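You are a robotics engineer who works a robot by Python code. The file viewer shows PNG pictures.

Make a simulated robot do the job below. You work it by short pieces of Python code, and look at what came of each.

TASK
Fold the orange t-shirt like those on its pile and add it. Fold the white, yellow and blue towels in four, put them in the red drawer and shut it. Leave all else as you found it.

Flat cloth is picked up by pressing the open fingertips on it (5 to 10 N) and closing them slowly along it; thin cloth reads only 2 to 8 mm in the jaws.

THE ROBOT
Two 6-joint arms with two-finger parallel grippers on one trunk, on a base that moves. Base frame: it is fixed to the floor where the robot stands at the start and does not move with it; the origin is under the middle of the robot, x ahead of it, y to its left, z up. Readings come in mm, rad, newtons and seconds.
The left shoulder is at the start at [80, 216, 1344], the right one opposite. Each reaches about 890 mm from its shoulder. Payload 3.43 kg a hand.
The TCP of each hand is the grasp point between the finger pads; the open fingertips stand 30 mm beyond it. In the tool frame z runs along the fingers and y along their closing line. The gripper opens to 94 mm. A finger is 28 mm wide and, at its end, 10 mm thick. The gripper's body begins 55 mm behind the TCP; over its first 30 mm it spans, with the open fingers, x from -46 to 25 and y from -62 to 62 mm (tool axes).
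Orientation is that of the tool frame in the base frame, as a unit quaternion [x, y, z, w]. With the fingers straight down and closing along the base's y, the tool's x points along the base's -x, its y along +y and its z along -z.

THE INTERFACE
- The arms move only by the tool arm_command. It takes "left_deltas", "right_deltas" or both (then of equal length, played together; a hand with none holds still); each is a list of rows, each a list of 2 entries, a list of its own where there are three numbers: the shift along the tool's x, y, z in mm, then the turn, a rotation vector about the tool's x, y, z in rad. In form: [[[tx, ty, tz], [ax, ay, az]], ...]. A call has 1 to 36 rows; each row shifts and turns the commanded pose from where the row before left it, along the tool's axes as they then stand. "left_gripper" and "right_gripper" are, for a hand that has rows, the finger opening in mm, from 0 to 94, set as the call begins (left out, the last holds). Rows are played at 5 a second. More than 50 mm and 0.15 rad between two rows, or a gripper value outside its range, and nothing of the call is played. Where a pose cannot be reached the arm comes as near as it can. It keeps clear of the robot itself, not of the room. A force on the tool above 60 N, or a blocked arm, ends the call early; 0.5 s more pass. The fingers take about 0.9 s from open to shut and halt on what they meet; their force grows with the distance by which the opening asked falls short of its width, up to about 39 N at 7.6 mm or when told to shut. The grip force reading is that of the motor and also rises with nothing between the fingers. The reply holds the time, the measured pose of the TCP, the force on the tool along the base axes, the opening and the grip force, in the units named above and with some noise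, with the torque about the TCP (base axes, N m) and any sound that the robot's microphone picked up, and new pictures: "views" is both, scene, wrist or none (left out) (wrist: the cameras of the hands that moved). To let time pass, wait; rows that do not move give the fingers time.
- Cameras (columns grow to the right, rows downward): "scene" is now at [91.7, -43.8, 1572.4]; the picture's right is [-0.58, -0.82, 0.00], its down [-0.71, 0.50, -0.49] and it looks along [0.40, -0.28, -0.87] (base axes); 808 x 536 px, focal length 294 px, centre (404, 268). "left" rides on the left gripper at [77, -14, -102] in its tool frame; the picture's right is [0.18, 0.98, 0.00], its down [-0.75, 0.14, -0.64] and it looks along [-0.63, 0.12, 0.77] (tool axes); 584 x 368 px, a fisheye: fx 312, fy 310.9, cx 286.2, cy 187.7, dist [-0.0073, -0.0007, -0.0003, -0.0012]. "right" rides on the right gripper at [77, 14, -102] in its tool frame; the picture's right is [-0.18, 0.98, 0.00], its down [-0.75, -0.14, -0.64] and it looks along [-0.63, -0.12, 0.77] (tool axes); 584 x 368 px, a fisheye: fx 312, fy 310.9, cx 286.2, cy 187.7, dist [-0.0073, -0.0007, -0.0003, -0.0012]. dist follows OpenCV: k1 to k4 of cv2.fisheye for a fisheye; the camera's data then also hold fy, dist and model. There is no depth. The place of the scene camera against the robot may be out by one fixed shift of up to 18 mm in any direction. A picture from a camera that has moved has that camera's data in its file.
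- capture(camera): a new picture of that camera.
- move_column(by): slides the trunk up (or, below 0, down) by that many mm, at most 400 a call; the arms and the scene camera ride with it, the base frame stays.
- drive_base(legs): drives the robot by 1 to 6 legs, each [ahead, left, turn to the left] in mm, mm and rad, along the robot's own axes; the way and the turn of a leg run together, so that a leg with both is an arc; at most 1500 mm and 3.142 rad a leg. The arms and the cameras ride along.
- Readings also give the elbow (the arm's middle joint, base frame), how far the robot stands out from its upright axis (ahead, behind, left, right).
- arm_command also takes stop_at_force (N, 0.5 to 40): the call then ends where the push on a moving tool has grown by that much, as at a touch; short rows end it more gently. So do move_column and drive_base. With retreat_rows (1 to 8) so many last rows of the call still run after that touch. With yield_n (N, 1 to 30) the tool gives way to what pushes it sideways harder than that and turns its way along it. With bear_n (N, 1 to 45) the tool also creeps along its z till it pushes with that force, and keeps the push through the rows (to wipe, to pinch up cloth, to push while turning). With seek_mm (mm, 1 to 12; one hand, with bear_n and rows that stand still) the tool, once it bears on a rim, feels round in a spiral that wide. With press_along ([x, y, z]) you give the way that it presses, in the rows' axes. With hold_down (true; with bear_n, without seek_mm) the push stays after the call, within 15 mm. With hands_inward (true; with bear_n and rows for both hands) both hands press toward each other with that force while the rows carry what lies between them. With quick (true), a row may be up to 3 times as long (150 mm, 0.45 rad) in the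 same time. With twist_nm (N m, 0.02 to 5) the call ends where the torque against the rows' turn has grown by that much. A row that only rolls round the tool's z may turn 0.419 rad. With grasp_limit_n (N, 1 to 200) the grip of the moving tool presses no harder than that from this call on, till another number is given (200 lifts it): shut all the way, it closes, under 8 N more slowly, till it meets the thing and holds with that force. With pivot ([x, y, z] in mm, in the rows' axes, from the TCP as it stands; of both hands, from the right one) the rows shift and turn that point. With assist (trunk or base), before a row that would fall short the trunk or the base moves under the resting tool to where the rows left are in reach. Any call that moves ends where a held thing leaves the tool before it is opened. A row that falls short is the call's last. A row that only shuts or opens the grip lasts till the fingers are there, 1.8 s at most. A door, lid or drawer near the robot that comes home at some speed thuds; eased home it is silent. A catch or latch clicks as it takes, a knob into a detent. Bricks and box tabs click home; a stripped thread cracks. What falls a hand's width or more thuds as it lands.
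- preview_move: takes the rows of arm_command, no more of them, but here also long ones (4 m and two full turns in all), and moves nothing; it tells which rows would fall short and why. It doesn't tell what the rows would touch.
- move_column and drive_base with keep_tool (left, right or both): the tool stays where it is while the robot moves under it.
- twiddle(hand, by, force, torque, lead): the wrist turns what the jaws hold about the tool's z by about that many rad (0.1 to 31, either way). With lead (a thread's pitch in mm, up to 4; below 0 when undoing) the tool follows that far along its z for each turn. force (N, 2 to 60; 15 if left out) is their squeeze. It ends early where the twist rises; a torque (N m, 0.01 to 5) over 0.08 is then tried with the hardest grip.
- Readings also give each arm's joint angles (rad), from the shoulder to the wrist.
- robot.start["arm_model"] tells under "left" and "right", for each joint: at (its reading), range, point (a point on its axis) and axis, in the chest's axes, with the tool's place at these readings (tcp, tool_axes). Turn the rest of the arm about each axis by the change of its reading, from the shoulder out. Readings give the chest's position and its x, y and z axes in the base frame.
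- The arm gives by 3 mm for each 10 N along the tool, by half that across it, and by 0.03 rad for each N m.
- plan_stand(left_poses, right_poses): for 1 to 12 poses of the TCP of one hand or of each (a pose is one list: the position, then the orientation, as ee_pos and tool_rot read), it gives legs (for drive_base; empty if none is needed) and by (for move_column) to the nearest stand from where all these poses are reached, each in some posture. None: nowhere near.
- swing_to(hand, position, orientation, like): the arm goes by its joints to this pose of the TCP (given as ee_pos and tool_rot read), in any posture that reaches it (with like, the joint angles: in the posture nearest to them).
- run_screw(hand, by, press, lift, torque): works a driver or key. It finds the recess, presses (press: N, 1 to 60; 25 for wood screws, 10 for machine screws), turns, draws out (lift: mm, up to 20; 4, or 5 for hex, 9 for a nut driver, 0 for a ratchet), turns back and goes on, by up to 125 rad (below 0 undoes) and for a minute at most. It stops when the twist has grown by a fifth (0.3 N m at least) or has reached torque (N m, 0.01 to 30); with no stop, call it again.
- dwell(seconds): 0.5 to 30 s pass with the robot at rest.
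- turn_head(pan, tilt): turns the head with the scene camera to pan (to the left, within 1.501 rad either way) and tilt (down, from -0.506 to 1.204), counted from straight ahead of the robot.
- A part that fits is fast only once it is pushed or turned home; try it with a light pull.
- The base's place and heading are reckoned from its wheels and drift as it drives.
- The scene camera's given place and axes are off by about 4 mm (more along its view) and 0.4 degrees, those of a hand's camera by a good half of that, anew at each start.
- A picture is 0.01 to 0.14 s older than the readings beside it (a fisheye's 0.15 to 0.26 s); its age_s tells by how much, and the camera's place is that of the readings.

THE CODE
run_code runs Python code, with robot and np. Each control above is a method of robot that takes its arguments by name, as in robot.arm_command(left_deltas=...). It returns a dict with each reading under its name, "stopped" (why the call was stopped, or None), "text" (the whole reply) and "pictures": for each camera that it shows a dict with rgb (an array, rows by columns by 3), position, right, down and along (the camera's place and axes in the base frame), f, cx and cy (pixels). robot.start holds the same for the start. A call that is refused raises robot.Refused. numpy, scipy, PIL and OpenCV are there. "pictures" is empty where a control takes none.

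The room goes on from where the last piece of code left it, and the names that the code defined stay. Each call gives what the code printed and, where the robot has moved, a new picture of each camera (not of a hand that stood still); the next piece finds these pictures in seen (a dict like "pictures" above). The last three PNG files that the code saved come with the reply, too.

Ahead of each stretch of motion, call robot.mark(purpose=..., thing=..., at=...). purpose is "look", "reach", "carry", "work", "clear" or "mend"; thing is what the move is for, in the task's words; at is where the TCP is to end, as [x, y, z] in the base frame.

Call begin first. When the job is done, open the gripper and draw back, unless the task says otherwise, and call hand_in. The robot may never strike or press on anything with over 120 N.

Request:
begin()

```text
The code runs in /workdir/runs/start0.
time: 0.0
left_ee_pos: [384.8, -62.0, 825.2]
left_tool_rot: [0.0, 1.0, 0.0, 0.0]
left_contact_force: [0.0, 0.0, 0.0]
left_moment: [0.0, 0.0, 0.0]
left_opening: 94.0
left_gripper_force: 0.0
left_joint angles: [-0.738, 0.161, 0.0, 1.644, 0.0, -1.805, 0.74]
left_elbow: [150.0, 152.0, 993.0]
right_ee_pos: [363.0, -540.5, 899.7]
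right_tool_rot: [-0.001, 1.0, -0.001, 0.0]
right_contact_force: [0.0, 0.0, 0.0]
right_moment: [0.0, 0.0, 0.0]
right_opening: 94.0
right_gripper_force: 0.0
right_joint angles: [0.853, 0.255, 0.0, 1.756, 0.0, -2.011, -0.855]
right_elbow: [164.0, -312.0, 1003.0]
trunk travel left (down, up): [-676.0, 164.0]
robot x, y, heading: [-1.7, -1.2, 0.001]
stands out: [440.0, 330.0, 310.0, 600.0]
chest position: [0.2, -0.2, 1344.2]
chest axes: [[1.0, 0.0, -0.0002], [0.0, 1.0, 0.0001], [0.0002, -0.0001, 1.0]]
head pan, tilt: [-0.618, 1.058]
at 0 s; pictures: scene, right, left
```

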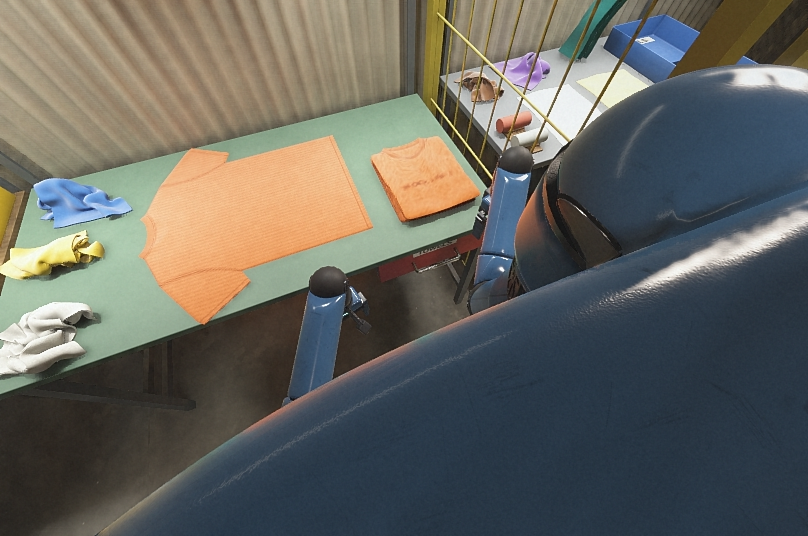

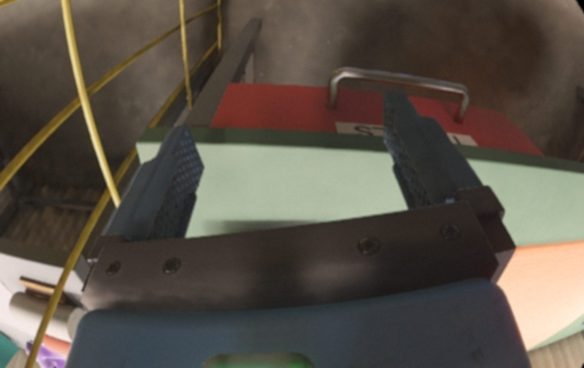

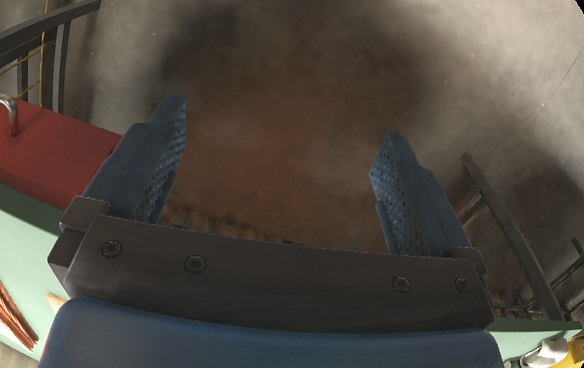

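```python
import os, json
from PIL import Image
s=robot.start
for k,v in s.items():
    if k not in('pictures','text'): print(k, v)
for k,p in s['pictures'].items():
    print(k,{a:(b if a!='rgb' else b.shape) for a,b in p.items()})
print(os.getcwd(), os.listdir('.'))
print([m for m in dir(robot) if not m.startswith('_')])
im=Image.fromarray(s['pictures']['scene']['rgb']).crop((0,60,540,420)).resize((1620,1080),Image.LANCZOS); im.save('a.png')
```

```text
stopped None
time 0.0
left_ee_pos [384.8, -62.0, 825.2]
left_tool_rot [0.0, 1.0, 0.0, 0.0]
left_contact_force [0.0, 0.0, 0.0]
left_moment [0.0, 0.0, 0.0]
left_opening 94.0
left_gripper_force 0.0
left_joint angles [-0.738, 0.161, 0.0, 1.644, 0.0, -1.805, 0.74]
left_elbow [150.0, 152.0, 993.0]
right_ee_pos [363.0, -540.5, 899.7]
right_tool_rot [-0.001, 1.0, -0.001, 0.0]
right_contact_force [0.0, 0.0, 0.0]
right_moment [0.0, 0.0, 0.0]
right_opening 94.0
right_gripper_force 0.0
right_joint angles [0.853, 0.255, 0.0, 1.756, 0.0, -2.011, -0.855]
right_elbow [164.0, -312.0, 1003.0]
trunk travel left (down, up) [-676.0, 164.0]
robot x, y, heading [-1.7, -1.2, 0.001]
stands out [440.0, 330.0, 310.0, 600.0]
chest position [0.2, -0.2, 1344.2]
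chest axes [[1.0, 0.0, -0.0002], [0.0, 1.0, 0.0001], [0.0002, -0.0001, 1.0]]
head pan, tilt [-0.618, 1.058]
arm_model {'left': {'at': [-0.73897, 0.16109, 0.0, 1.64462, -0.00035, -1.80537, 0.73915], 'range': [[-1.8675, 1.8675], [-1.15192, 2.16421], [0.0, 0.0], [0.03491, 2.56563], [-2.86234, 2.86234], [-2.00713, 2.00713], [-3.00197, 3.00197]], 'point': [[79.8, 215.8, 102.1], [79.8, 215.8, 0.2], [92.7, 204.0, -107.1], [149.8, 152.0, -351.6], [229.2, 79.6, -363.9], [384.4, -61.8, -313.6], [384.5, -61.8, -383.6]], 'axis': [[-0.0002, 0.0001, 1.0], [-0.6735, -0.7392, 0.0], [0.0, 0.0, 0.0], [-0.6735, -0.7392, 0.0], [-0.7189, 0.655, -0.2329], [-0.6735, -0.7392, -0.0003], [-0.0005, 0.0001, 1.0]], 'slides': [False, False, False, False, False, False, False], 'tcp': [384.6, -61.8, -518.6], 'tool_axes': [[-1.0, -0.0003, -0.0005], [-0.0003, 1.0, -0.0001], [0.0005, -0.0001, -1.0]]}, 'right': {'at': [0.85434, 0.25552, 0.0, 1.7558, -0.00035, -2.0101, -0.85539], 'range': [[-1.8675, 1.8675], [-1.15192, 2.16421], [0.0, 0.0], [0.03491, 2.56563], [-2.86234, 2.86234], [-2.00713, 2.00713], [-3.00197, 3.00197]], 'point': [[79.8, -215.5, 102.1], [79.8, -215.5, 0.2], [97.8, -236.2, -104.9], [163.5, -311.6, -341.1], [234.2, -392.8, -331.2], [362.5, -540.1, -239.1], [362.6, -540.1, -309.1]], 'axis': [[0.0002, -0.0001, -1.0], [-0.7541, -0.6568, 0.0], [0.0, 0.0, 0.0], [-0.7541, -0.6568, 0.0], [0.594, -0.682, 0.4266], [-0.7542, -0.6567, 0.0002], [0.0008, -0.0012, -1.0]], 'slides': [False, False, False, False, False, False, False], 'tcp': [362.7, -540.3, -444.1], 'tool_axes': [[-1.0, -0.001, -0.0008], [-0.001, 1.0, -0.0012], [0.0008, -0.0012, -1.0]]}}
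scene {'position': array([  91.7,  -43.8, 1572.4]), 'right': array([-0.5793, -0.8151,  0.    ]), 'down': array([-0.7104,  0.5049, -0.4903]), 'along': array([ 0.3997, -0.2841, -0.8715]), 'f': 294.5, 'cx': 404.0, 'cy': 268.0, 'age_s': 0.018, 'rgb': (536, 808, 3)}
right {'position': array([ 286.4, -525.2, 1002.1]), 'right': array([ 1.841e-01,  9.829e-01, -8.000e-04]), 'down': array([ 0.7529, -0.1405,  0.643 ]), 'along': array([ 0.6319, -0.119 , -0.7659]), 'f': 312.0, 'cx': 286.2, 'cy': 187.7, 'fy': 310.9, 'dist': array([-0.0073, -0.0007, -0.0003, -0.0012]), 'model': 'fisheye', 'age_s': 0.234, 'rgb': (368, 584, 3)}
left {'position': array([308. , -76.2, 927.4]), 'right': array([-0.1837,  0.983 ,  0.    ]), 'down': array([0.7531, 0.1408, 0.6426]), 'along': array([ 0.6316,  0.1181, -0.7663]), 'f': 312.0, 'cx': 286.2, 'cy': 187.7, 'fy': 310.9, 'dist': array([-0.0073, -0.0007, -0.0003, -0.0012]), 'model': 'fisheye', 'age_s': 0.216, 'rgb': (368, 584, 3)}
/workdir/runs/start0 ['now.json', '.link', '.new', '.mark', '.shown', 'printed.txt', 'pics']
['Refused', 'start']
at 0 s; pictures: a.png
```

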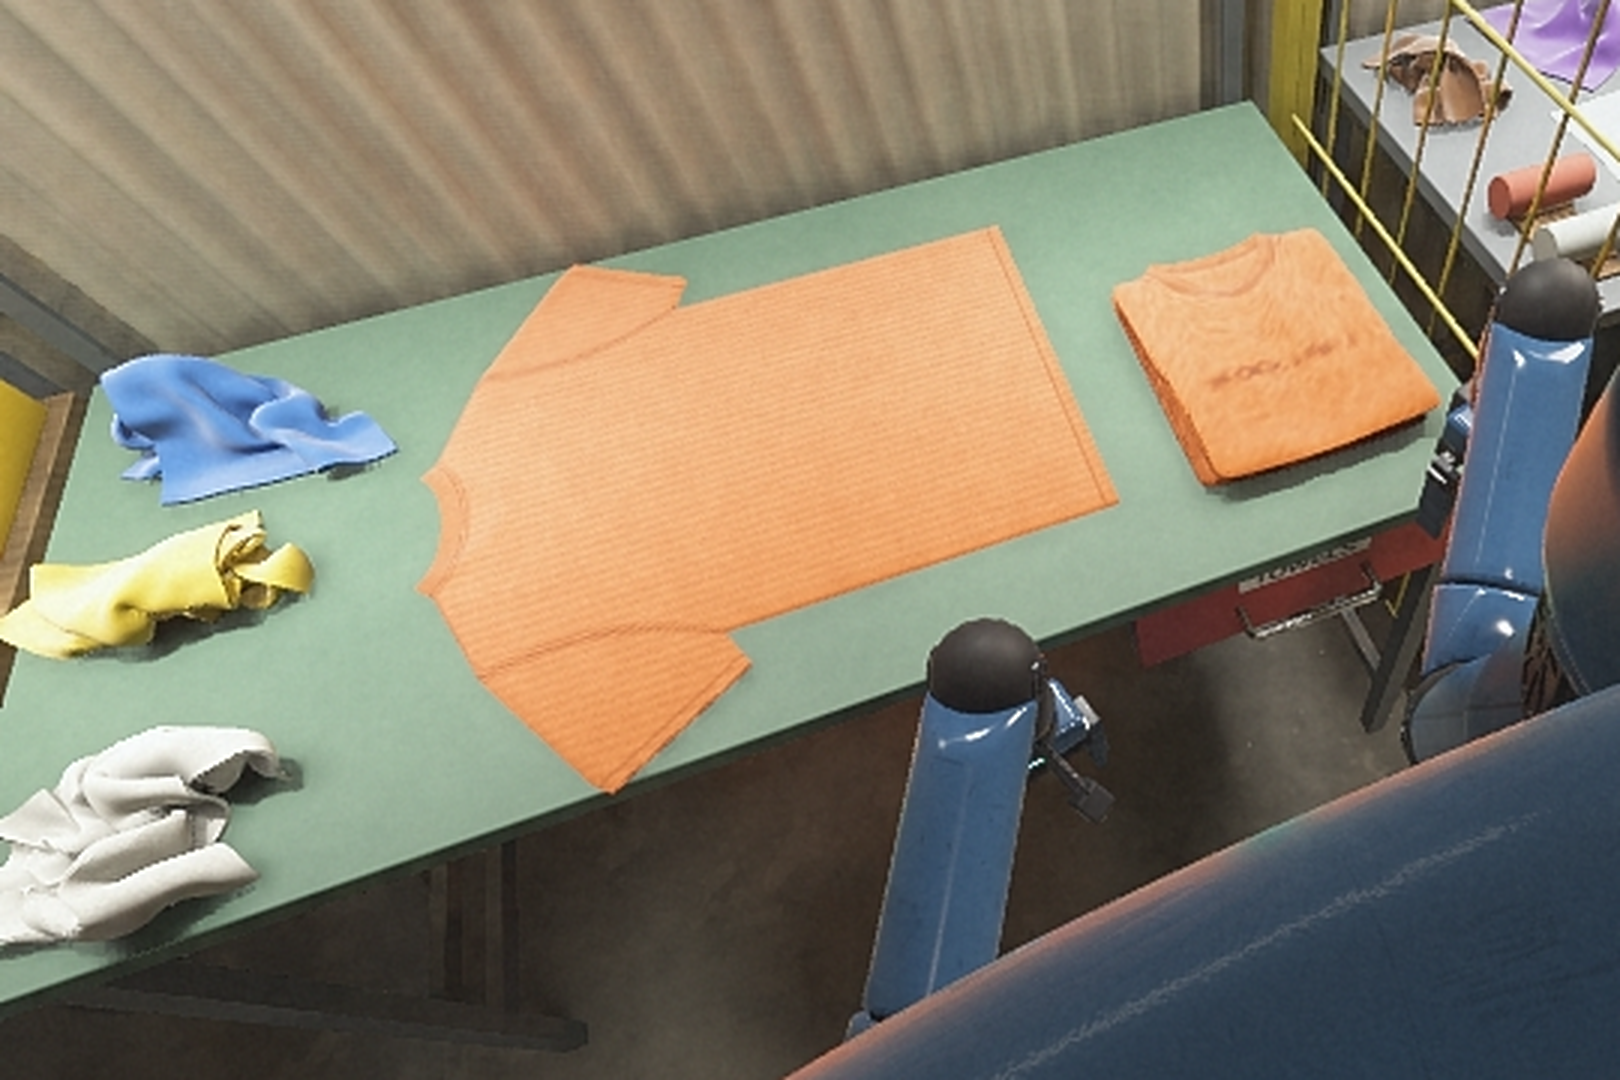

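```python
import cv2, numpy as np
from scipy.spatial.transform import Rotation as Rot
from PIL import Image, ImageDraw
np.set_printoptions(precision=1,suppress=True,linewidth=150)
def ray(p,u,v):
    if p.get('model')=='fisheye':
        xd=(u-p['cx'])/p['f']; yd=(v-p['cy'])/p['fy']; td=np.hypot(xd,yd); k=p['dist']; t=td
        for _ in range(10):
            t=td/(1+k[0]*t**2+k[1]*t**4+k[2]*t**6+k[3]*t**8)
        s_=np.sin(t)/td if td>1e-9 else 1
        d=xd*s_*np.array(p['right'])+yd*s_*np.array(p['down'])+np.cos(t)*np.array(p['along'])
    else:
        d=(u-p['cx'])/p['f']*np.array(p['right'])+(v-p['cy'])/p['f']*np.array(p['down'])+np.array(p['along'])
    return d/np.linalg.norm(d)
def bp(p,u,v,z):
    d=ray(p,u,v); o=np.array(p['position']); return o+d*(z-o[2])/d[2]
def proj(p,P):
    P=np.asarray(P,float)-np.array(p['position'])
    x=P@np.array(p['right']); y=P@np.array(p['down']); z=P@np.array(p['along'])
    if p.get('model')=='fisheye':
        r=np.hypot(x,y); t=np.arctan2(r,z); k=p['dist']; td=t*(1+k[0]*t**2+k[1]*t**4+k[2]*t**6+k[3]*t**8)
        return np.stack([p['cx']+p['f']*td*x/np.maximum(r,1e-9),p['cy']+p['fy']*td*y/np.maximum(r,1e-9)],-1)
    z=np.where(z>1,z,1e-3)
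    return np.stack([p['cx']+p['f']*x/z,p['cy']+p['f']*y/z],-1)
def tri(obs):
    A=np.zeros((3,3));b=np.zeros(3)
    for p,u,v in obs:
        d=ray(p,u,v);M=np.eye(3)-np.outer(d,d);A+=M;b+=M@np.array(p['position'])
    X=np.linalg.solve(A,b)
    return X,[float(np.linalg.norm(np.cross(X-np.array(p['position']),ray(p,u,v)))) for p,u,v in obs]
def ortho(p,z,xr,yr,sc=1.0,name=None,grid=50,pts=None):
    # top view: up=+x, left=+y
    xs=np.arange(xr[1],xr[0],-1/sc); ys=np.arange(yr[1],yr[0],-1/sc)
    X,Y=np.meshgrid(xs,ys,indexing='ij')
    uv=proj(p,np.stack([X,Y,np.full_like(X,z)],-1)).astype(np.float32)
    im=cv2.remap(np.ascontiguousarray(p['rgb']),uv[...,0],uv[...,1],cv2.INTER_CUBIC)
    if name:
        I=Image.fromarray(im).convert('RGB'); d=ImageDraw.Draw(I,'RGBA')
        if grid:
            for x in np.arange(np.ceil(xr[0]/grid)*grid,xr[1],grid):
                r=(xr[1]-x)*sc; d.line([(0,r),(I.width,r)],fill=(0,0,0,70 if x%(2*grid)==0 else 30)); d.text((2,r+1),str(int(x)),fill=(255,0,0,255))
            for y in np.arange(np.ceil(yr[0]/grid)*grid,yr[1],grid):
                c=(yr[1]-y)*sc; d.line([(c,0),(c,I.height)],fill=(0,0,0,70 if y%(2*grid)==0 else 30)); d.text((c+2,2),str(int(y)),fill=(255,0,0,255))
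        for q in (pts if pts is not None else []):
            c=(yr[1]-q[1])*sc;r=(xr[1]-q[0])*sc; d.ellipse([c-4,r-4,c+4,r+4],outline=(255,0,255,255),width=2)
        I.save(name)
    return im
def crop(p,box,k,name):
    Image.fromarray(p['rgb']).crop(box).resize((int((box[2]-box[0])*k),int((box[3]-box[1])*k)),Image.BICUBIC).save(name)
S0=s['pictures']['scene'];R0=s['pictures']['right'];L0=s['pictures']['left']
crop(S0,(350,110,510,300),6,'a.png')
crop(R0,(100,0,584,260),3,'b.png')
robot.mark(purpose='look',thing='table with the t-shirt and towels')
r=robot.turn_head(pan=0.1,tilt=0.95)
S1=r['pictures']['scene']; print({a:b for a,b in S1.items() if a!='rgb'})
```

```text
{'position': array([ 113.6,    8.2, 1580.9]), 'right': array([ 0.1, -1. , -0. ]), 'down': array([-0.8, -0.1, -0.6]), 'along': array([ 0.6,  0.1, -0.8]), 'f': 294.5, 'cx': 404.0, 'cy': 268.0, 'age_s': 0.024}
at 1 s; pictures: scene, a.png, b.png
```

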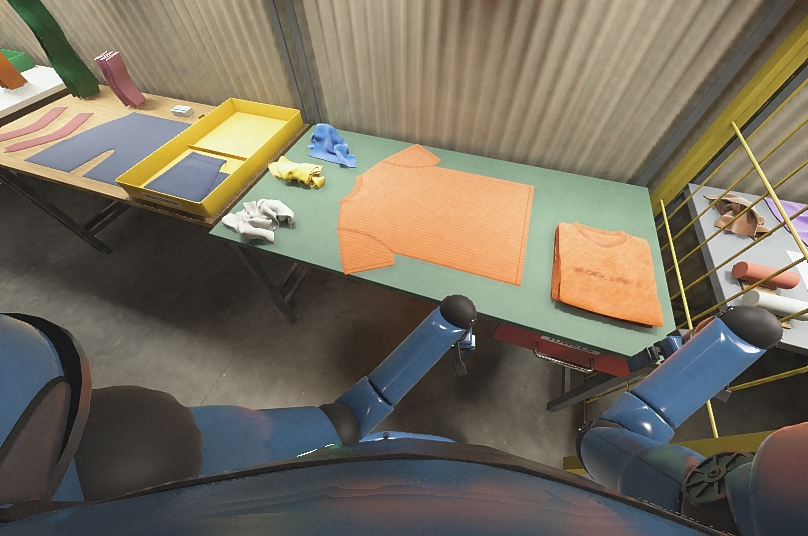

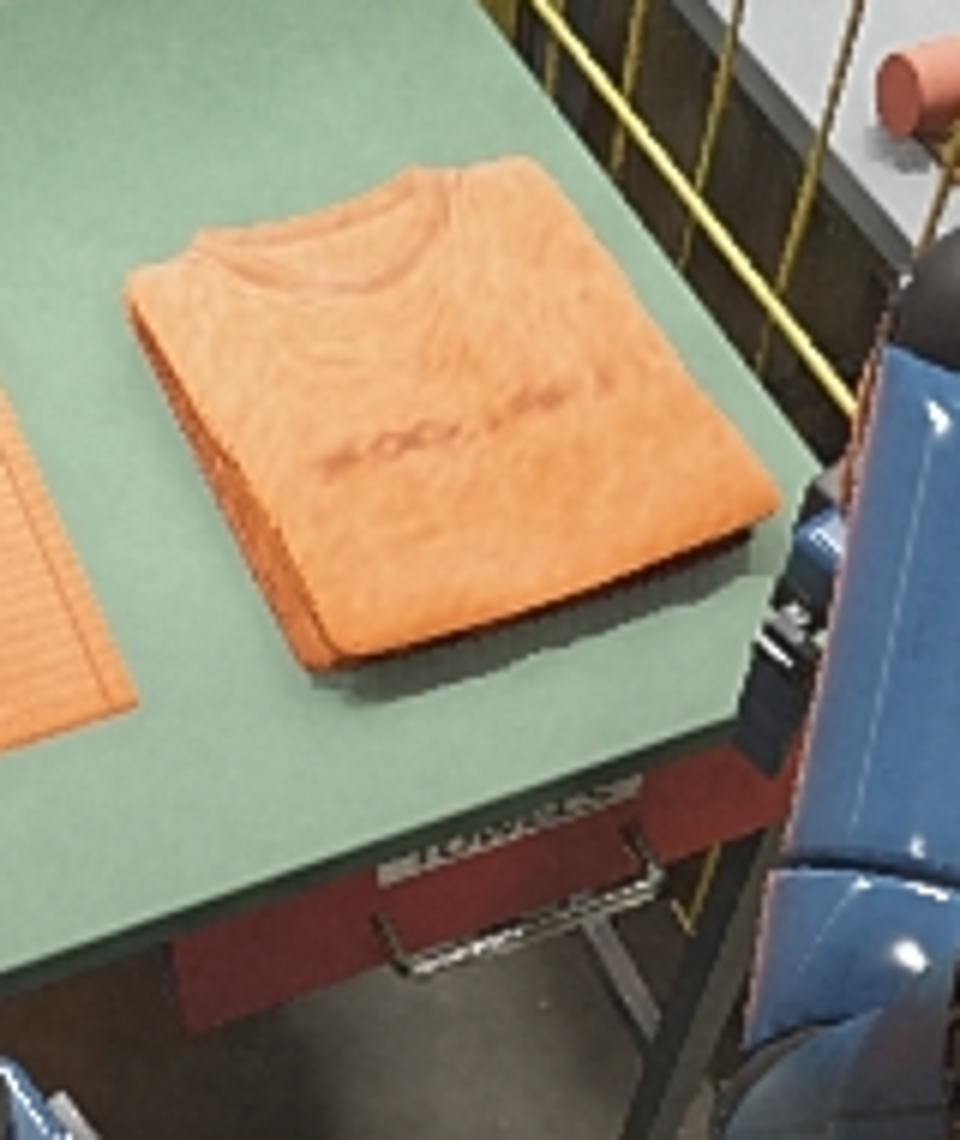

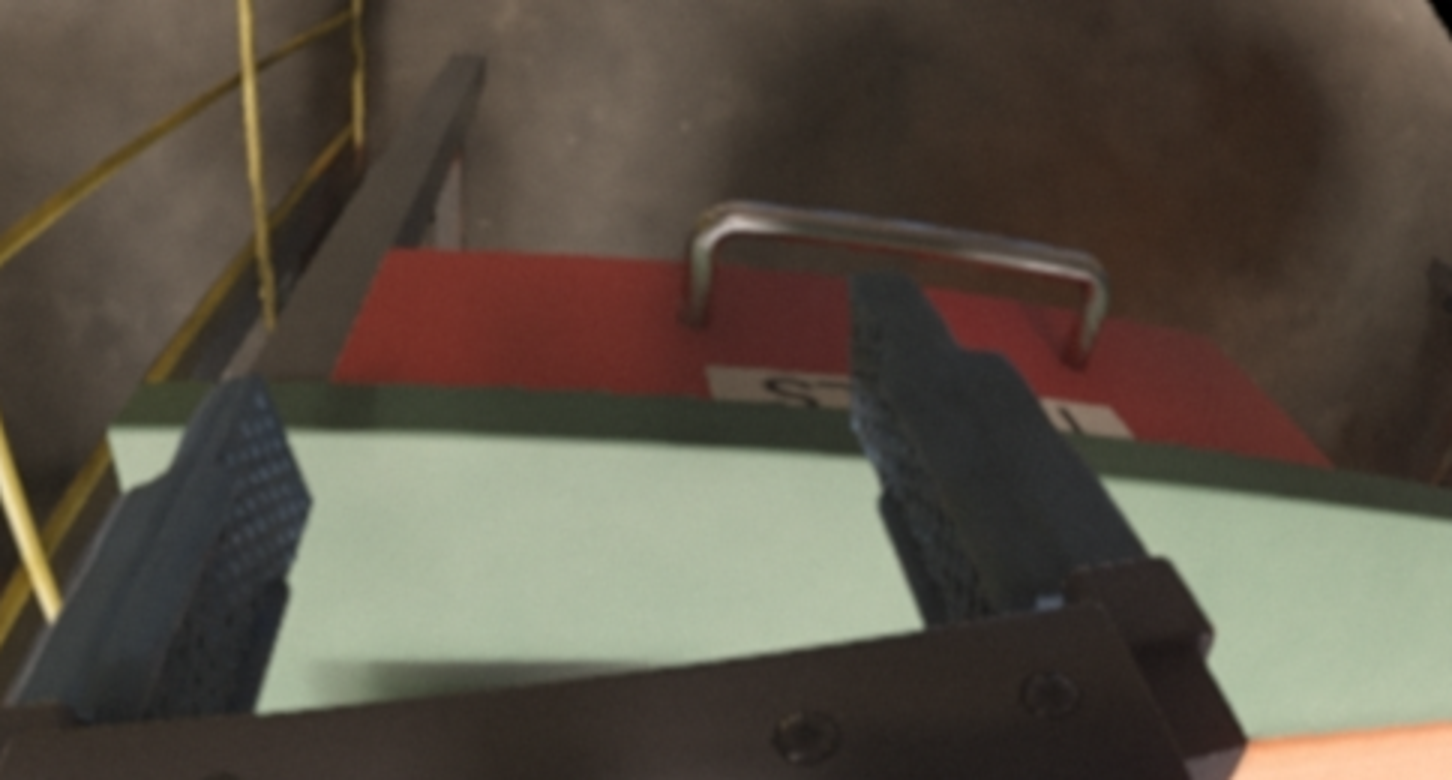

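```python
print(tri([(R0,331.7,106.7),(S0,454.7,248)]))
print(tri([(R0,458.3,120.7),(S0,413.8,262.5)]))
print(tri([(R0,338,72),(S0,460,256.7)]))
print(tri([(R0,465,88),(S0,418.3,272)]))
print(tri([(R0,503.3,112.3),(S0,381.7,282.5)]))
crop(S1,(470,170,720,420),5,'a.png')
crop(L0,(0,60,200,368),4,'b.png')
crop(S1,(190,100,470,300),5,'c.png')
```

```text
(array([ 434.3, -506. ,  721.5]), [10.13988601208059, 10.139886012080668])
(array([ 471.8, -359.1,  716.3]), [9.881321131769784, 9.881321131769669])
(array([ 394.7, -495.4,  729.5]), [9.553532550774698, 9.553532550774431])
(array([ 433.9, -351.7,  712.8]), [11.200493843624427, 11.20049384362454])
(array([ 500.7, -244.3,  654.9]), [8.802570722659908, 8.802570722659828])
at 1 s; pictures: a.png, b.png, c.png
```

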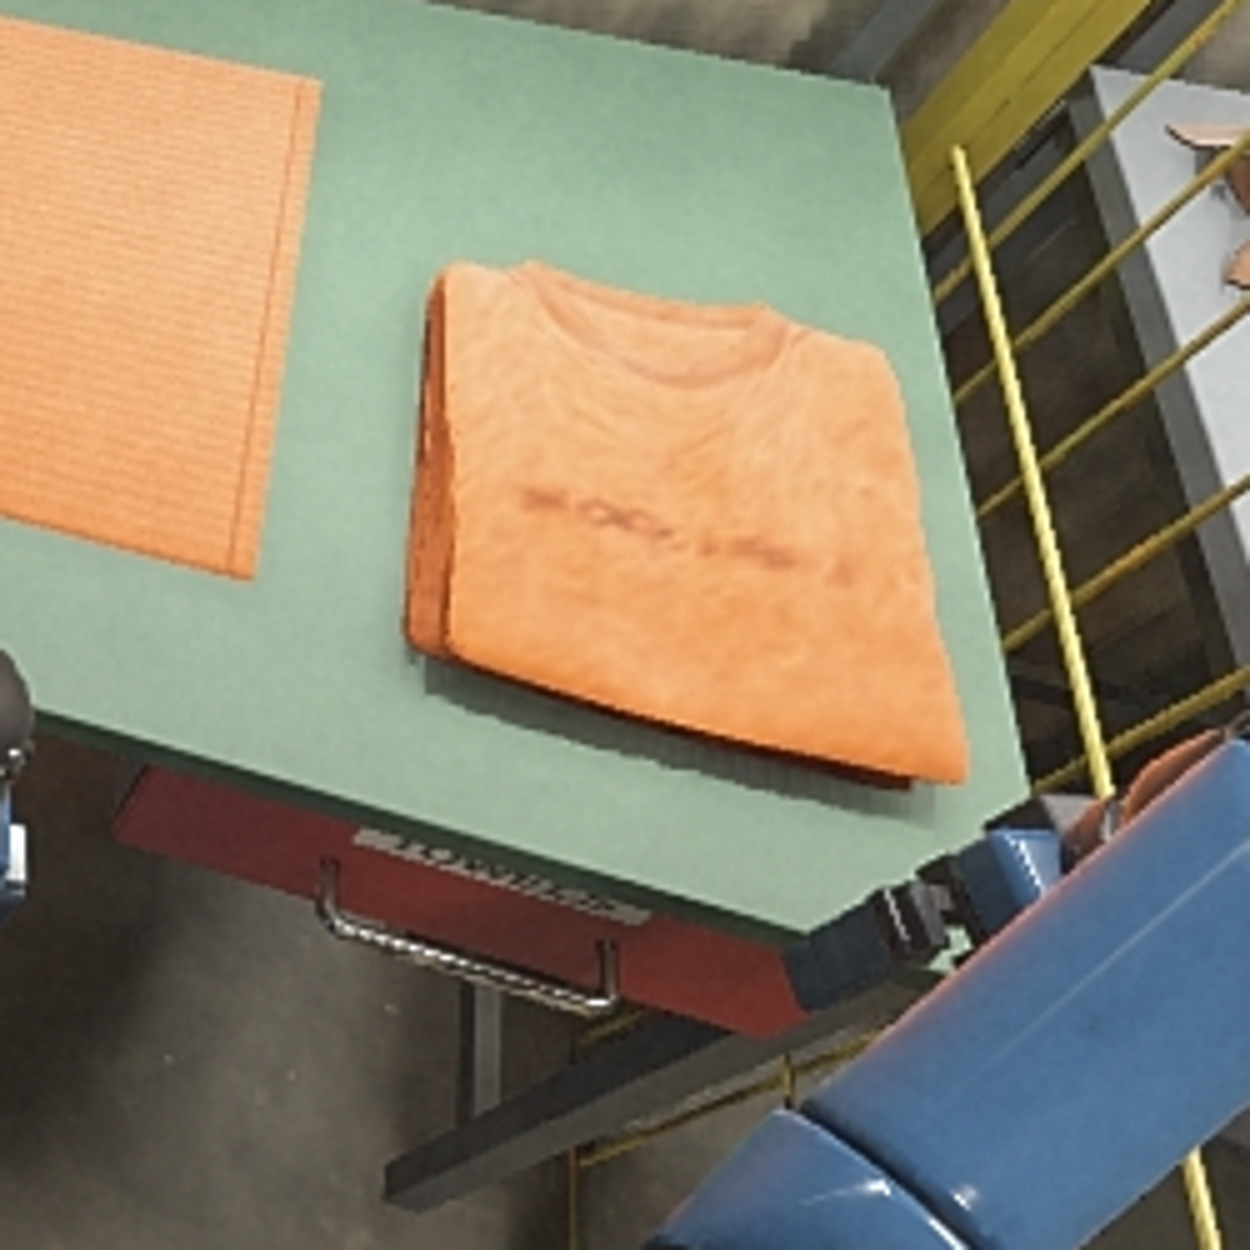

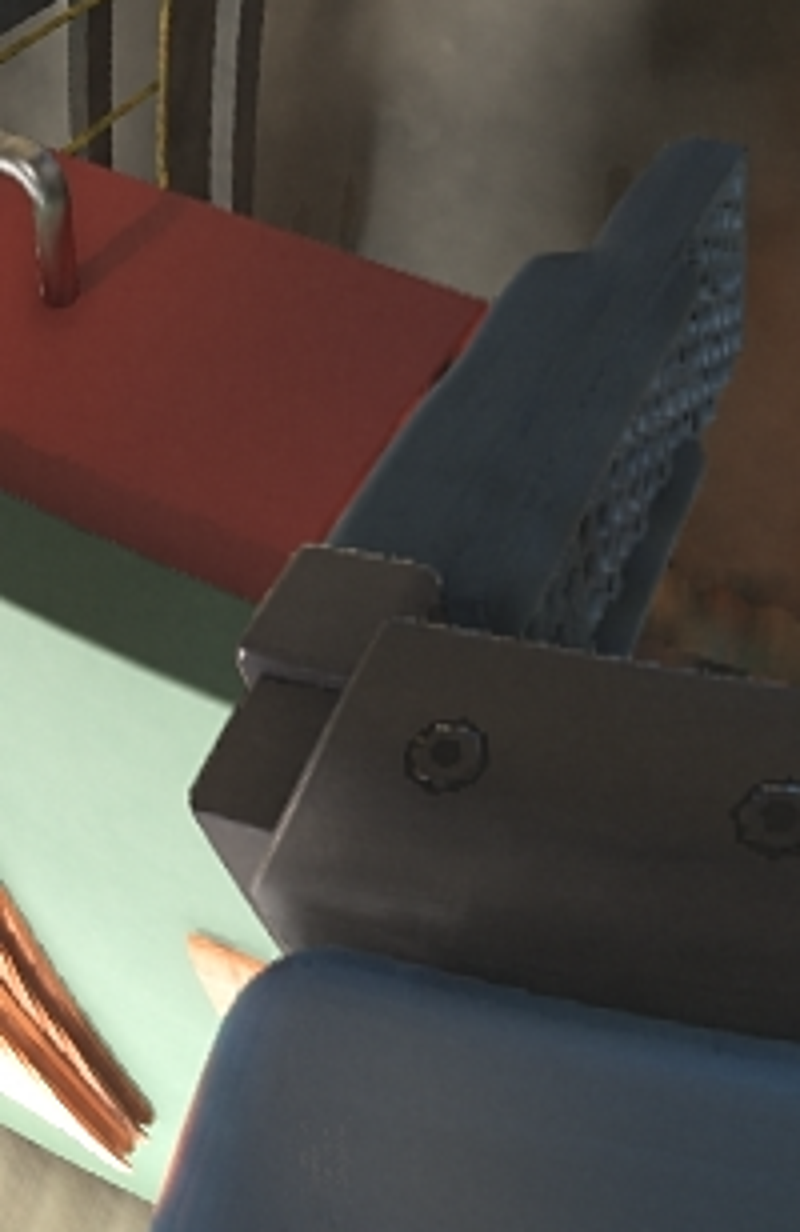

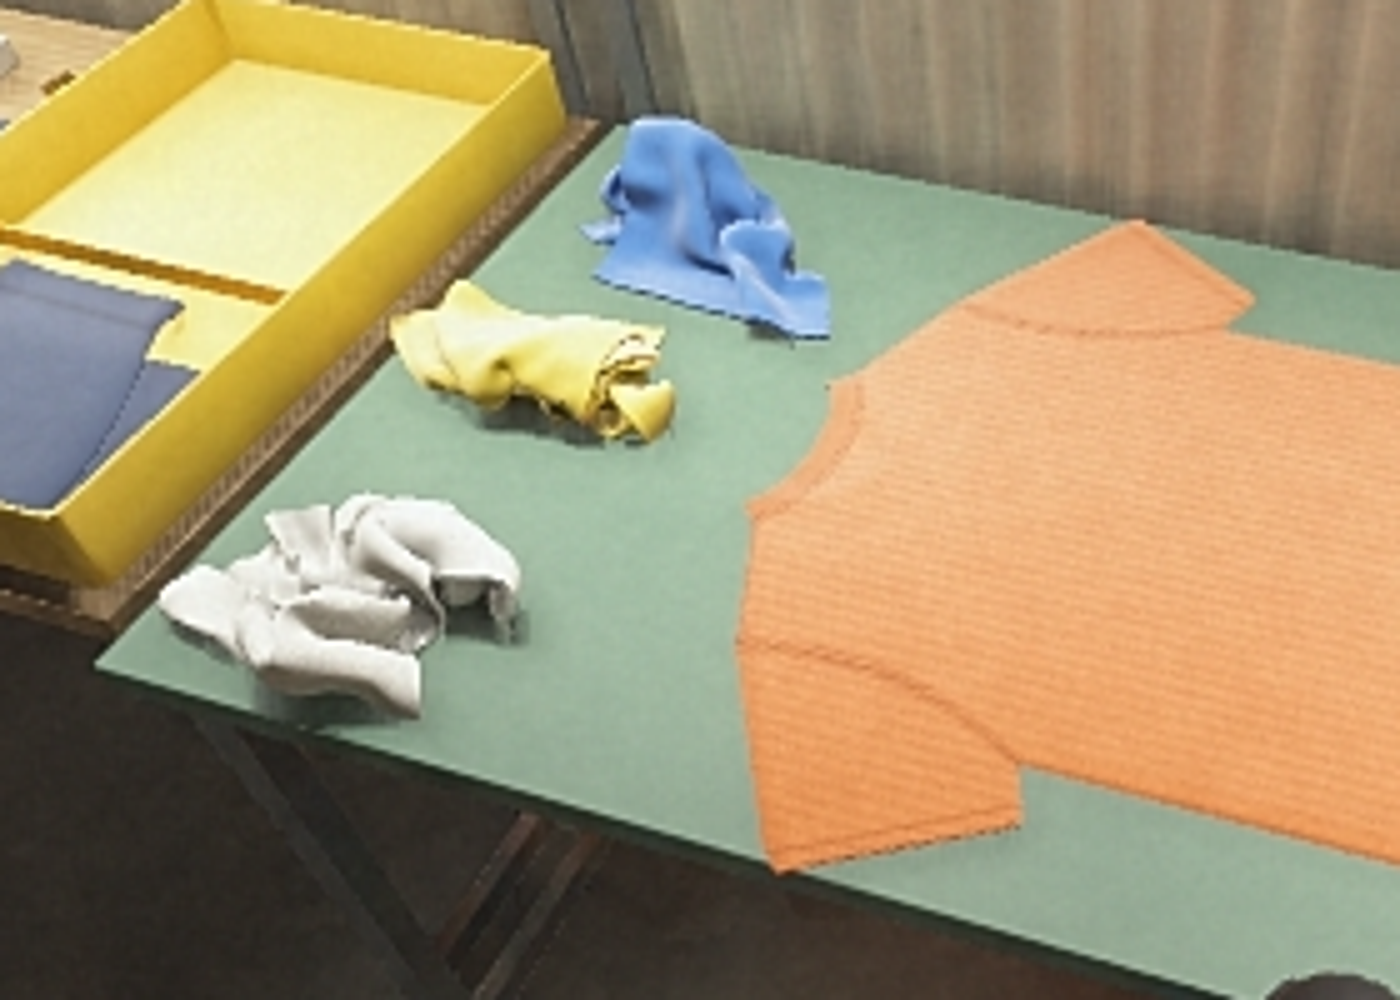

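```python
from scipy.optimize import least_squares
obs=[[(L0,14.3,135),(R0,458.3,120.7),(S0,413.8,262.5),(S1,536,342.4)],
[(L0,121.8,135.5),(R0,503.3,112.3),(S0,381.7,282.5),(S1,492.6,337.6)],
[(L0,47,293),(S1,520.6,286),(S0,372.7,227.3)],
[(R0,331.7,106.7),(S0,454.7,248),(S1,591.4,358.6)]]
for o in obs[:2]: print(tri(o[:2]))
def sh(p,d):
    if p.get('model')=='fisheye': return p
    q=dict(p); q['position']=np.array(p['position'])+d; return q
def res(x):
    out=[]
    for i,o in enumerate(obs):
        for p,u,v in o: out+=list(proj(sh(p,x[:3]),x[3+3*i:6+3*i])-[u-.5,v-.5])
    return np.r_[out,x[:3]/15]
x0=np.r_[0,0,0,np.concatenate([tri(o)[0] for o in obs])]
f=least_squares(res,x0); print(f.x.reshape(-1,3),f.fun)
OFF=f.x[:3]
zt=f.x[11]
ortho(sh(S1,OFF),zt,(300,1400),(-750,1100),0.9,'a.png')
print(bp(R0,136.7,142.7,zt))
```

```text
(array([ 472.4, -350.4,  700.6]), [2.1406293819959346, 2.140629381996024])
(array([ 500.4, -234. ,  640.2]), [1.0842450016302703, 1.0842450016302245])
[[ -21.2   11.    -8.4]
 [ 471.7 -351.3  700.7]
 [ 500.  -234.9  640. ]
 [ 602.1 -286.2  807. ]
 [ 432.7 -504.4  701.4]] [-0.  -2.   0.3  1.8 -1.3 -0.6  0.4  0.4 -0.  -1.   0.1  0.9 -1.1 -0.9  0.1  0.6  0.2  0.1 -0.   0.9  0.2 -0.7 -0.   0.5 -0.3 -0.2 -0.2  1.5 -1.4
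  0.7 -0.6]
[ 380. -663.  807.]
at 1 s; pictures: a.png
```

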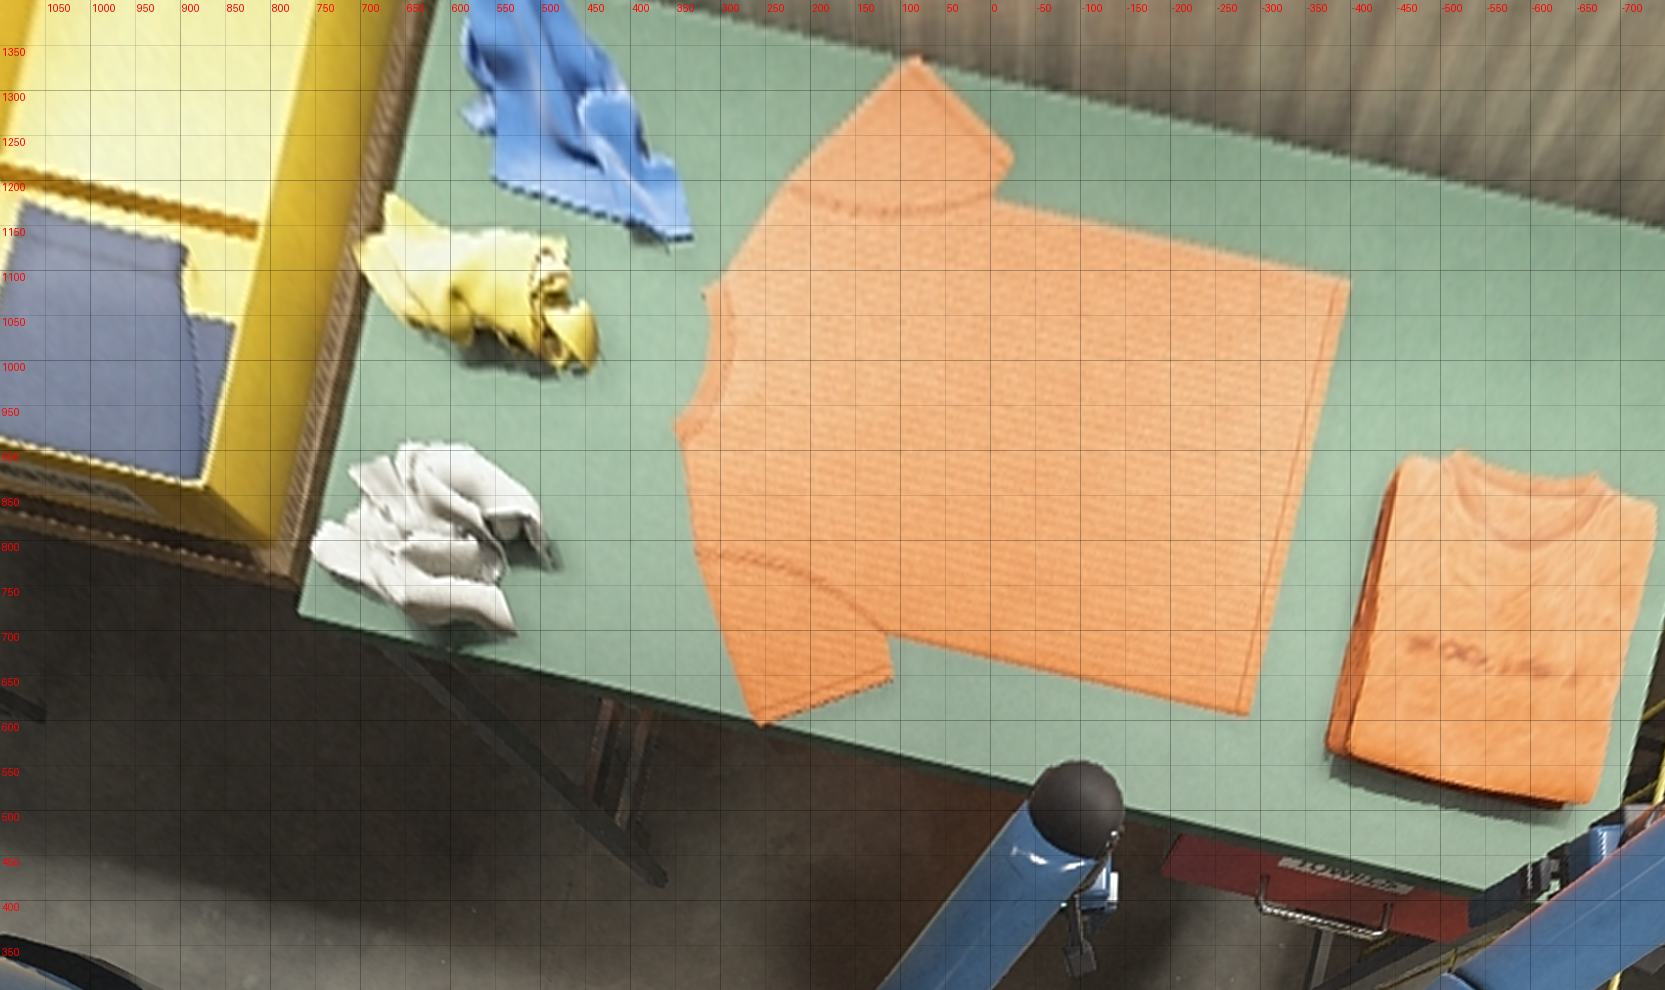

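```python
TH=-np.arctan2(338,1431)
RT=Rot.from_euler('z',TH)
def W(p): return RT.apply(np.asarray(p,float))      # table -> base frame
def T(p): return RT.inv().apply(np.asarray(p,float))
def camT(p,head=None):
    q=dict(p); pos=np.array(p['position'],float)
    if p.get('model')!='fisheye':
        pos=pos+Rot.from_euler('z',ST['robot x, y, heading'][2] if head is None else head).apply(OFF)
    q['position']=T(pos)
    for k in('right','down','along'): q[k]=T(p[k])
    return q
ST=dict(r)
ZT=805
A1=camT(S1);A0=camT(S0);AL=camT(L0);AR=camT(R0)
ortho(A1,ZT,(480,1330),(-620,960),1.05,'a.png')
ortho(A0,ZT+35,(560,1020),(-600,-180),2.5,'b.png')
print('pile far-left top',tri([(AL,32,351),(A1,470+447/5-.5,170+266/5-.5),(A0,350+130/6-.5,110+272/6-.5)]))
print('feet',bp(A1,295,320,0),bp(A1,549,410,0),bp(A0,193,408,0), 'fence',bp(A1,565,460,0),bp(A1,720,440,0))
for n,(u,v) in dict(hemN=(520.6,286),hemF=(534.4,186),tipN=(345.4,274.4),cuffN=(394.4,265),pitN=(394,253),shN=(337.4,228),colN=(339.6,201),colF=(356,176.4),shF=(382.4,160.4),tipF=(418,143.6),cuffF=(441.4,160),pitF=(435,166)).items():
    print(n,bp(A1,u-.5,v-.5,ZT))
AM=s['arm_model']
JI=[0,1,3,4,5,6]
def fk(h,q):
    m=AM[h]; R=np.eye(3); t=np.zeros(3); pts=[]
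    for i in range(7):
        p=np.array(m['point'][i]); pts.append(R@p+t)
        if i==2: continue
        ax=np.array(m['axis'][i]); Ri=Rot.from_rotvec(ax/np.linalg.norm(ax)*(q[i]-m['at'][i])).as_matrix()
        t=t+R@(p-Ri@p); R=R@Ri
    return R@np.array(m['tcp'])+t, R@np.array(m['tool_axes']).T, pts
def ik(h,P,Rm,q0):
    m=AM[h]; lo=np.array([m['range'][i][0] for i in JI]);hi=np.array([m['range'][i][1] for i in JI])
    def full(x): q=np.zeros(7);q[JI]=x;return q
    def f(x):
        p,R,_=fk(h,full(x)); return np.r_[p-P,200*Rot.from_matrix(R@Rm.T).as_rotvec()]
    o=least_squares(f,np.clip(np.array(q0)[JI],lo+1e-3,hi-1e-3),bounds=(lo,hi),xtol=1e-5,ftol=1e-6,max_nfev=40)
    return full(o.x),np.linalg.norm(o.fun)
DOWN=Rot.from_quat([0,1,0,0])
def ori(yaw=0,tilt=0,tdir=0):
    # table frame; yaw deg about vertical; fingers lean by tilt deg toward direction tdir (deg, 0=+a, 90=+b)
    ax=np.array([np.sin(np.radians(tdir)),-np.cos(np.radians(tdir)),0])
    return Rot.from_rotvec(ax*np.radians(tilt))*Rot.from_euler('z',yaw,degrees=True)*DOWN
print(ori(0,30,0).as_matrix()[:,2])
def check(h,poses,stand,zc,q0=None,verbose=True):
    Rs=Rot.from_euler('z',stand[2],degrees=True); c=np.array([stand[0],stand[1],zc]); q=np.array(q0 if q0 is not None else [0,.5,0,1.2,0,-1.7,0]); out=[]
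    for P,R in poses:
        q,e=ik(h,Rs.inv().apply(np.array(P,float)-c),(Rs.inv()*R).as_matrix(),q)
        pts=fk(h,q)[2]; el=Rs.apply(pts[3])+c; wr=Rs.apply(pts[5])+c
        out.append((e,q,el,wr))
        if verbose: print(h[0],np.array(P,float),'err %.0f'%e,np.array2string(q[JI],precision=2),'elbow',el.round())
    return out
```

```text
pile far-left top (array([ 937.7, -236.3,  834.4]), [3.3865011529145086, 4.306496371241099, 0.9337916547249083])
feet [587.2 884.4   0. ] [ 571.4 -540.9    0. ] [557.8 883.5  -0. ] fence [ 382.2 -620.     0. ] [  697.3 -1296.4     0. ]
hemN [ 656.6 -140.3  805. ]
hemF [1155.2 -141.1  805. ]
tipN [520.6 387.1 805. ]
cuffN [605.4 253.5 805. ]
pitN [651.4 271.8 805. ]
shN [692.3 500.8 805. ]
colN [822.  556.3 805. ]
colF [978.5 558.8 805. ]
shF [1116.   496.2  805. ]
tipF [1288.6  388.8  805. ]
cuffF [1202.   255.1  805. ]
pitF [1151.9  270.   805. ]
[ 0.5  0.  -0.9]
at 1 s; pictures: a.png, b.png
```

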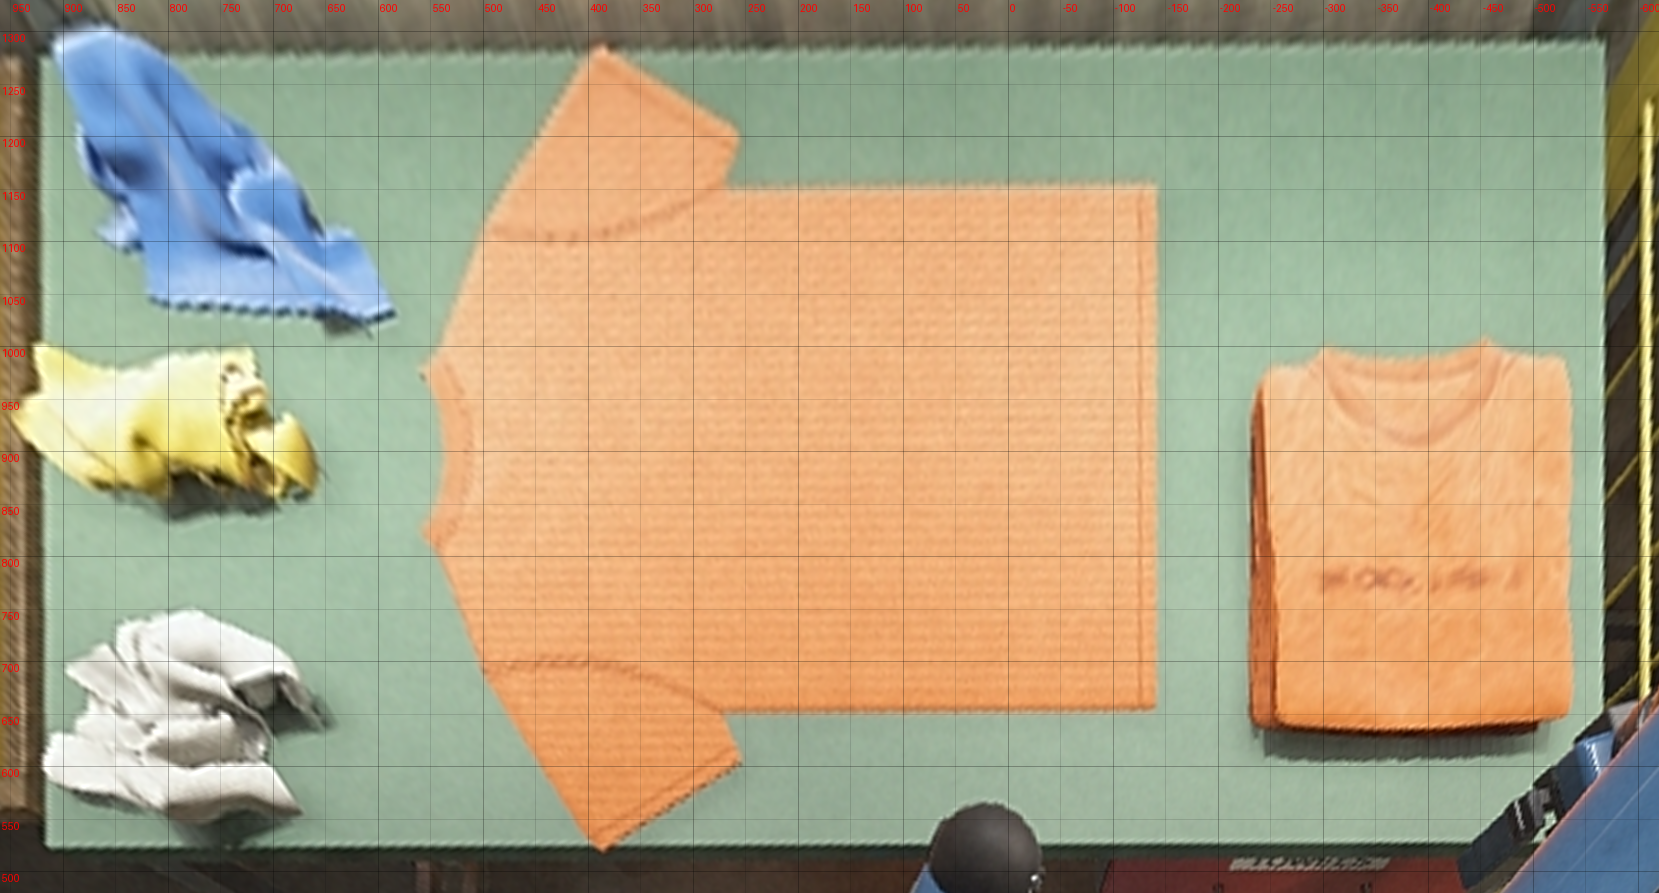

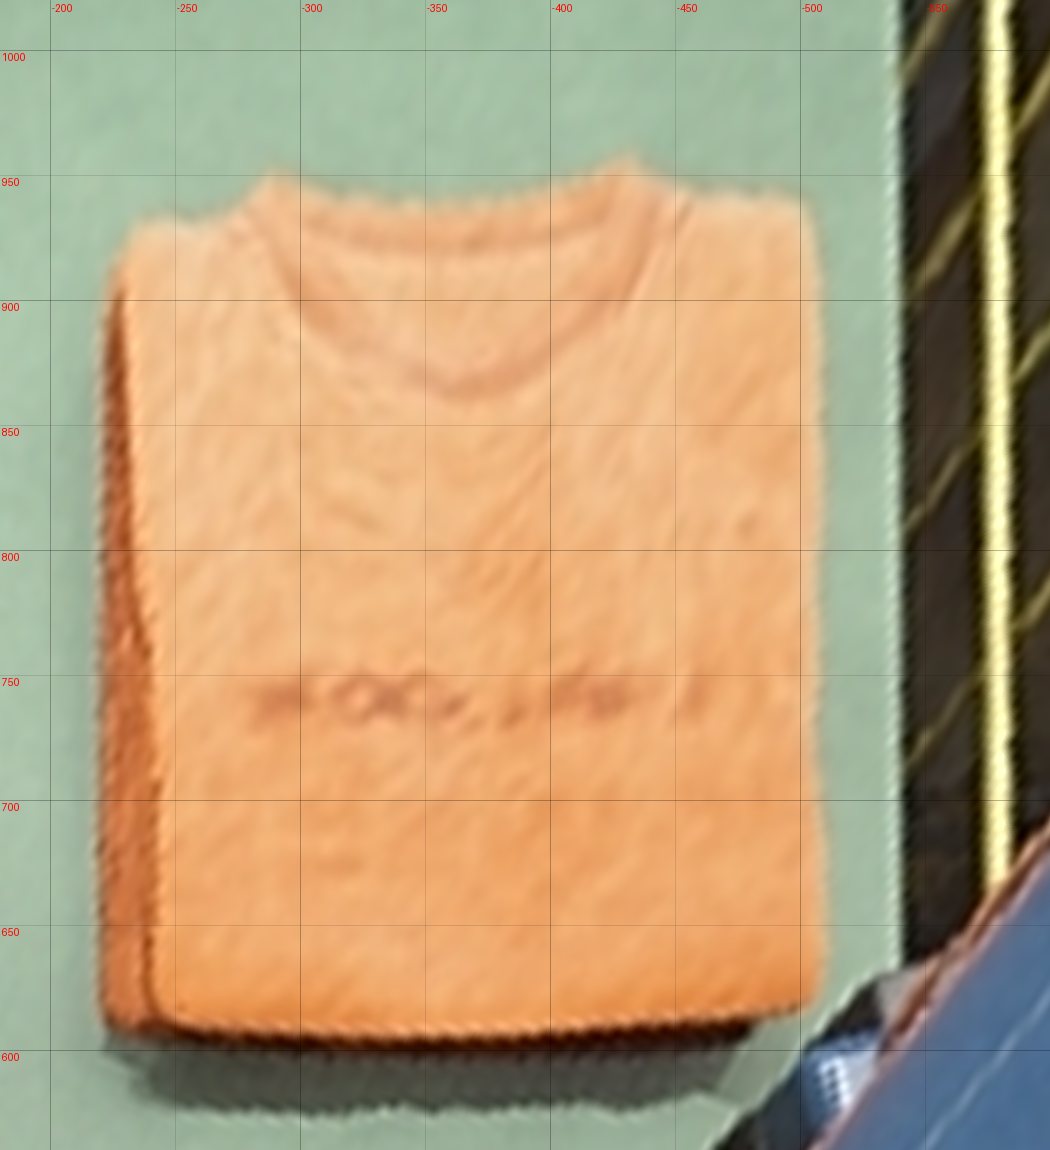

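```python
def arc(p_fold,r,ang,b,zb=0): return (p_fold-r*np.cos(np.radians(ang)),b,ZT+30+zb+r*np.sin(np.radians(ang)))
for stand,zc in [((130,130,0),1400),((160,130,0),1430)]:
    print(stand,zc)
    L=[((552,372,835),ori(0,15,0)),((400,372,930),ori(0,15,0)),(arc(568,205,90,372),ori(0,0,0)),(arc(568,205,135,372),ori(0,-15,0)),(arc(568,208,175,372),ori(0,-25,0))]
    Rr=[((672,-112,835),ori(0,15,0)),((490,-112,880),ori(0,15,0)),(arc(568,92,90,-112),ori(0,0,0)),(arc(568,92,135,-112),ori(0,-15,0)),(arc(568,92,170,-112),ori(0,-25,0))]
    check('left',L,stand,zc);check('right',Rr,stand,zc)
crop(S1,(540,90,808,536),3,'a.png')
```

```text
(130, 130, 0) 1400
l [552. 372. 835.] err 0 [ 0.09 -0.18  1.86  0.02 -1.41 -0.09] elbow [ 181.  343. 1037.]
l [400. 372. 930.] err 0 [ 0.19 -0.61  2.44  0.05 -1.57 -0.18] elbow [  36.  312. 1082.]
l [ 568.  372. 1040.] err 57 [ 0.07  0.02  2.23 -0.   -2.01 -0.07] elbow [ 253.  349. 1038.]
l [713. 372. 980.] err 24 [ 0.05  0.63  1.17 -0.01 -2.01 -0.05] elbow [ 453.  357. 1129.]
l [775.2 372.  853.1] err 43 [ 0.04  0.96  0.22 -0.02 -1.46 -0.04] elbow [ 527.  359. 1222.]
r [ 672. -112.  835.] err 0 [ 0.06  0.15  1.49  0.02 -1.38 -0.07] elbow [ 300.  -91. 1047.]
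r [ 490. -112.  880.] err 0 [ 0.12 -0.35  2.13  0.03 -1.52 -0.11] elbow [ 121.  -75. 1047.]
r [ 568. -112.  927.] err 0 [ 0.07  0.04  1.93  0.   -1.98 -0.07] elbow [ 263.  -89. 1040.]
r [ 633.1 -112.   900.1] err 5 [ 0.06  0.34  1.42 -0.02 -2.01 -0.06] elbow [ 366.  -94. 1071.]
r [ 658.6 -112.   851. ] err 0 [ 0.05  0.57  0.87 -0.02 -1.88 -0.05] elbow [ 436.  -97. 1114.]
(160, 130, 0) 1430
l [552. 372. 835.] err 0 [ 0.1  -0.26  1.83  0.03 -1.31 -0.1 ] elbow [ 183.  340. 1070.]
l [400. 372. 930.] err 0 [ 0.24 -0.71  2.39  0.06 -1.42 -0.24] elbow [  36.  296. 1132.]
l [ 568.  372. 1040.] err 42 [ 0.08 -0.07  2.25 -0.   -2.01 -0.08] elbow [ 253.  347. 1066.]
l [713. 372. 980.] err 20 [ 0.05  0.5   1.3  -0.02 -2.01 -0.06] elbow [ 447.  356. 1131.]
l [775.2 372.  853.1] err 36 [ 0.04  0.9   0.22 -0.02 -1.43 -0.04] elbow [ 547.  359. 1234.]
r [ 672. -112.  835.] err 0 [ 0.07  0.07  1.5   0.02 -1.31 -0.07] elbow [ 302.  -90. 1071.]
r [ 490. -112.  880.] err 0 [ 0.13 -0.44  2.1   0.03 -1.4  -0.13] elbow [ 120.  -70. 1086.]
r [ 568. -112.  927.] err 0 [ 0.08 -0.06  1.95  0.   -1.89 -0.08] elbow [ 256.  -87. 1066.]
r [ 633.1 -112.   900.1] err 0 [ 0.06  0.26  1.46 -0.02 -1.98 -0.06] elbow [ 367.  -93. 1089.]
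r [ 658.6 -112.   851. ] err 0 [ 0.05  0.48  0.93 -0.02 -1.84 -0.05] elbow [ 438.  -96. 1125.]
at 1 s; pictures: a.png
```

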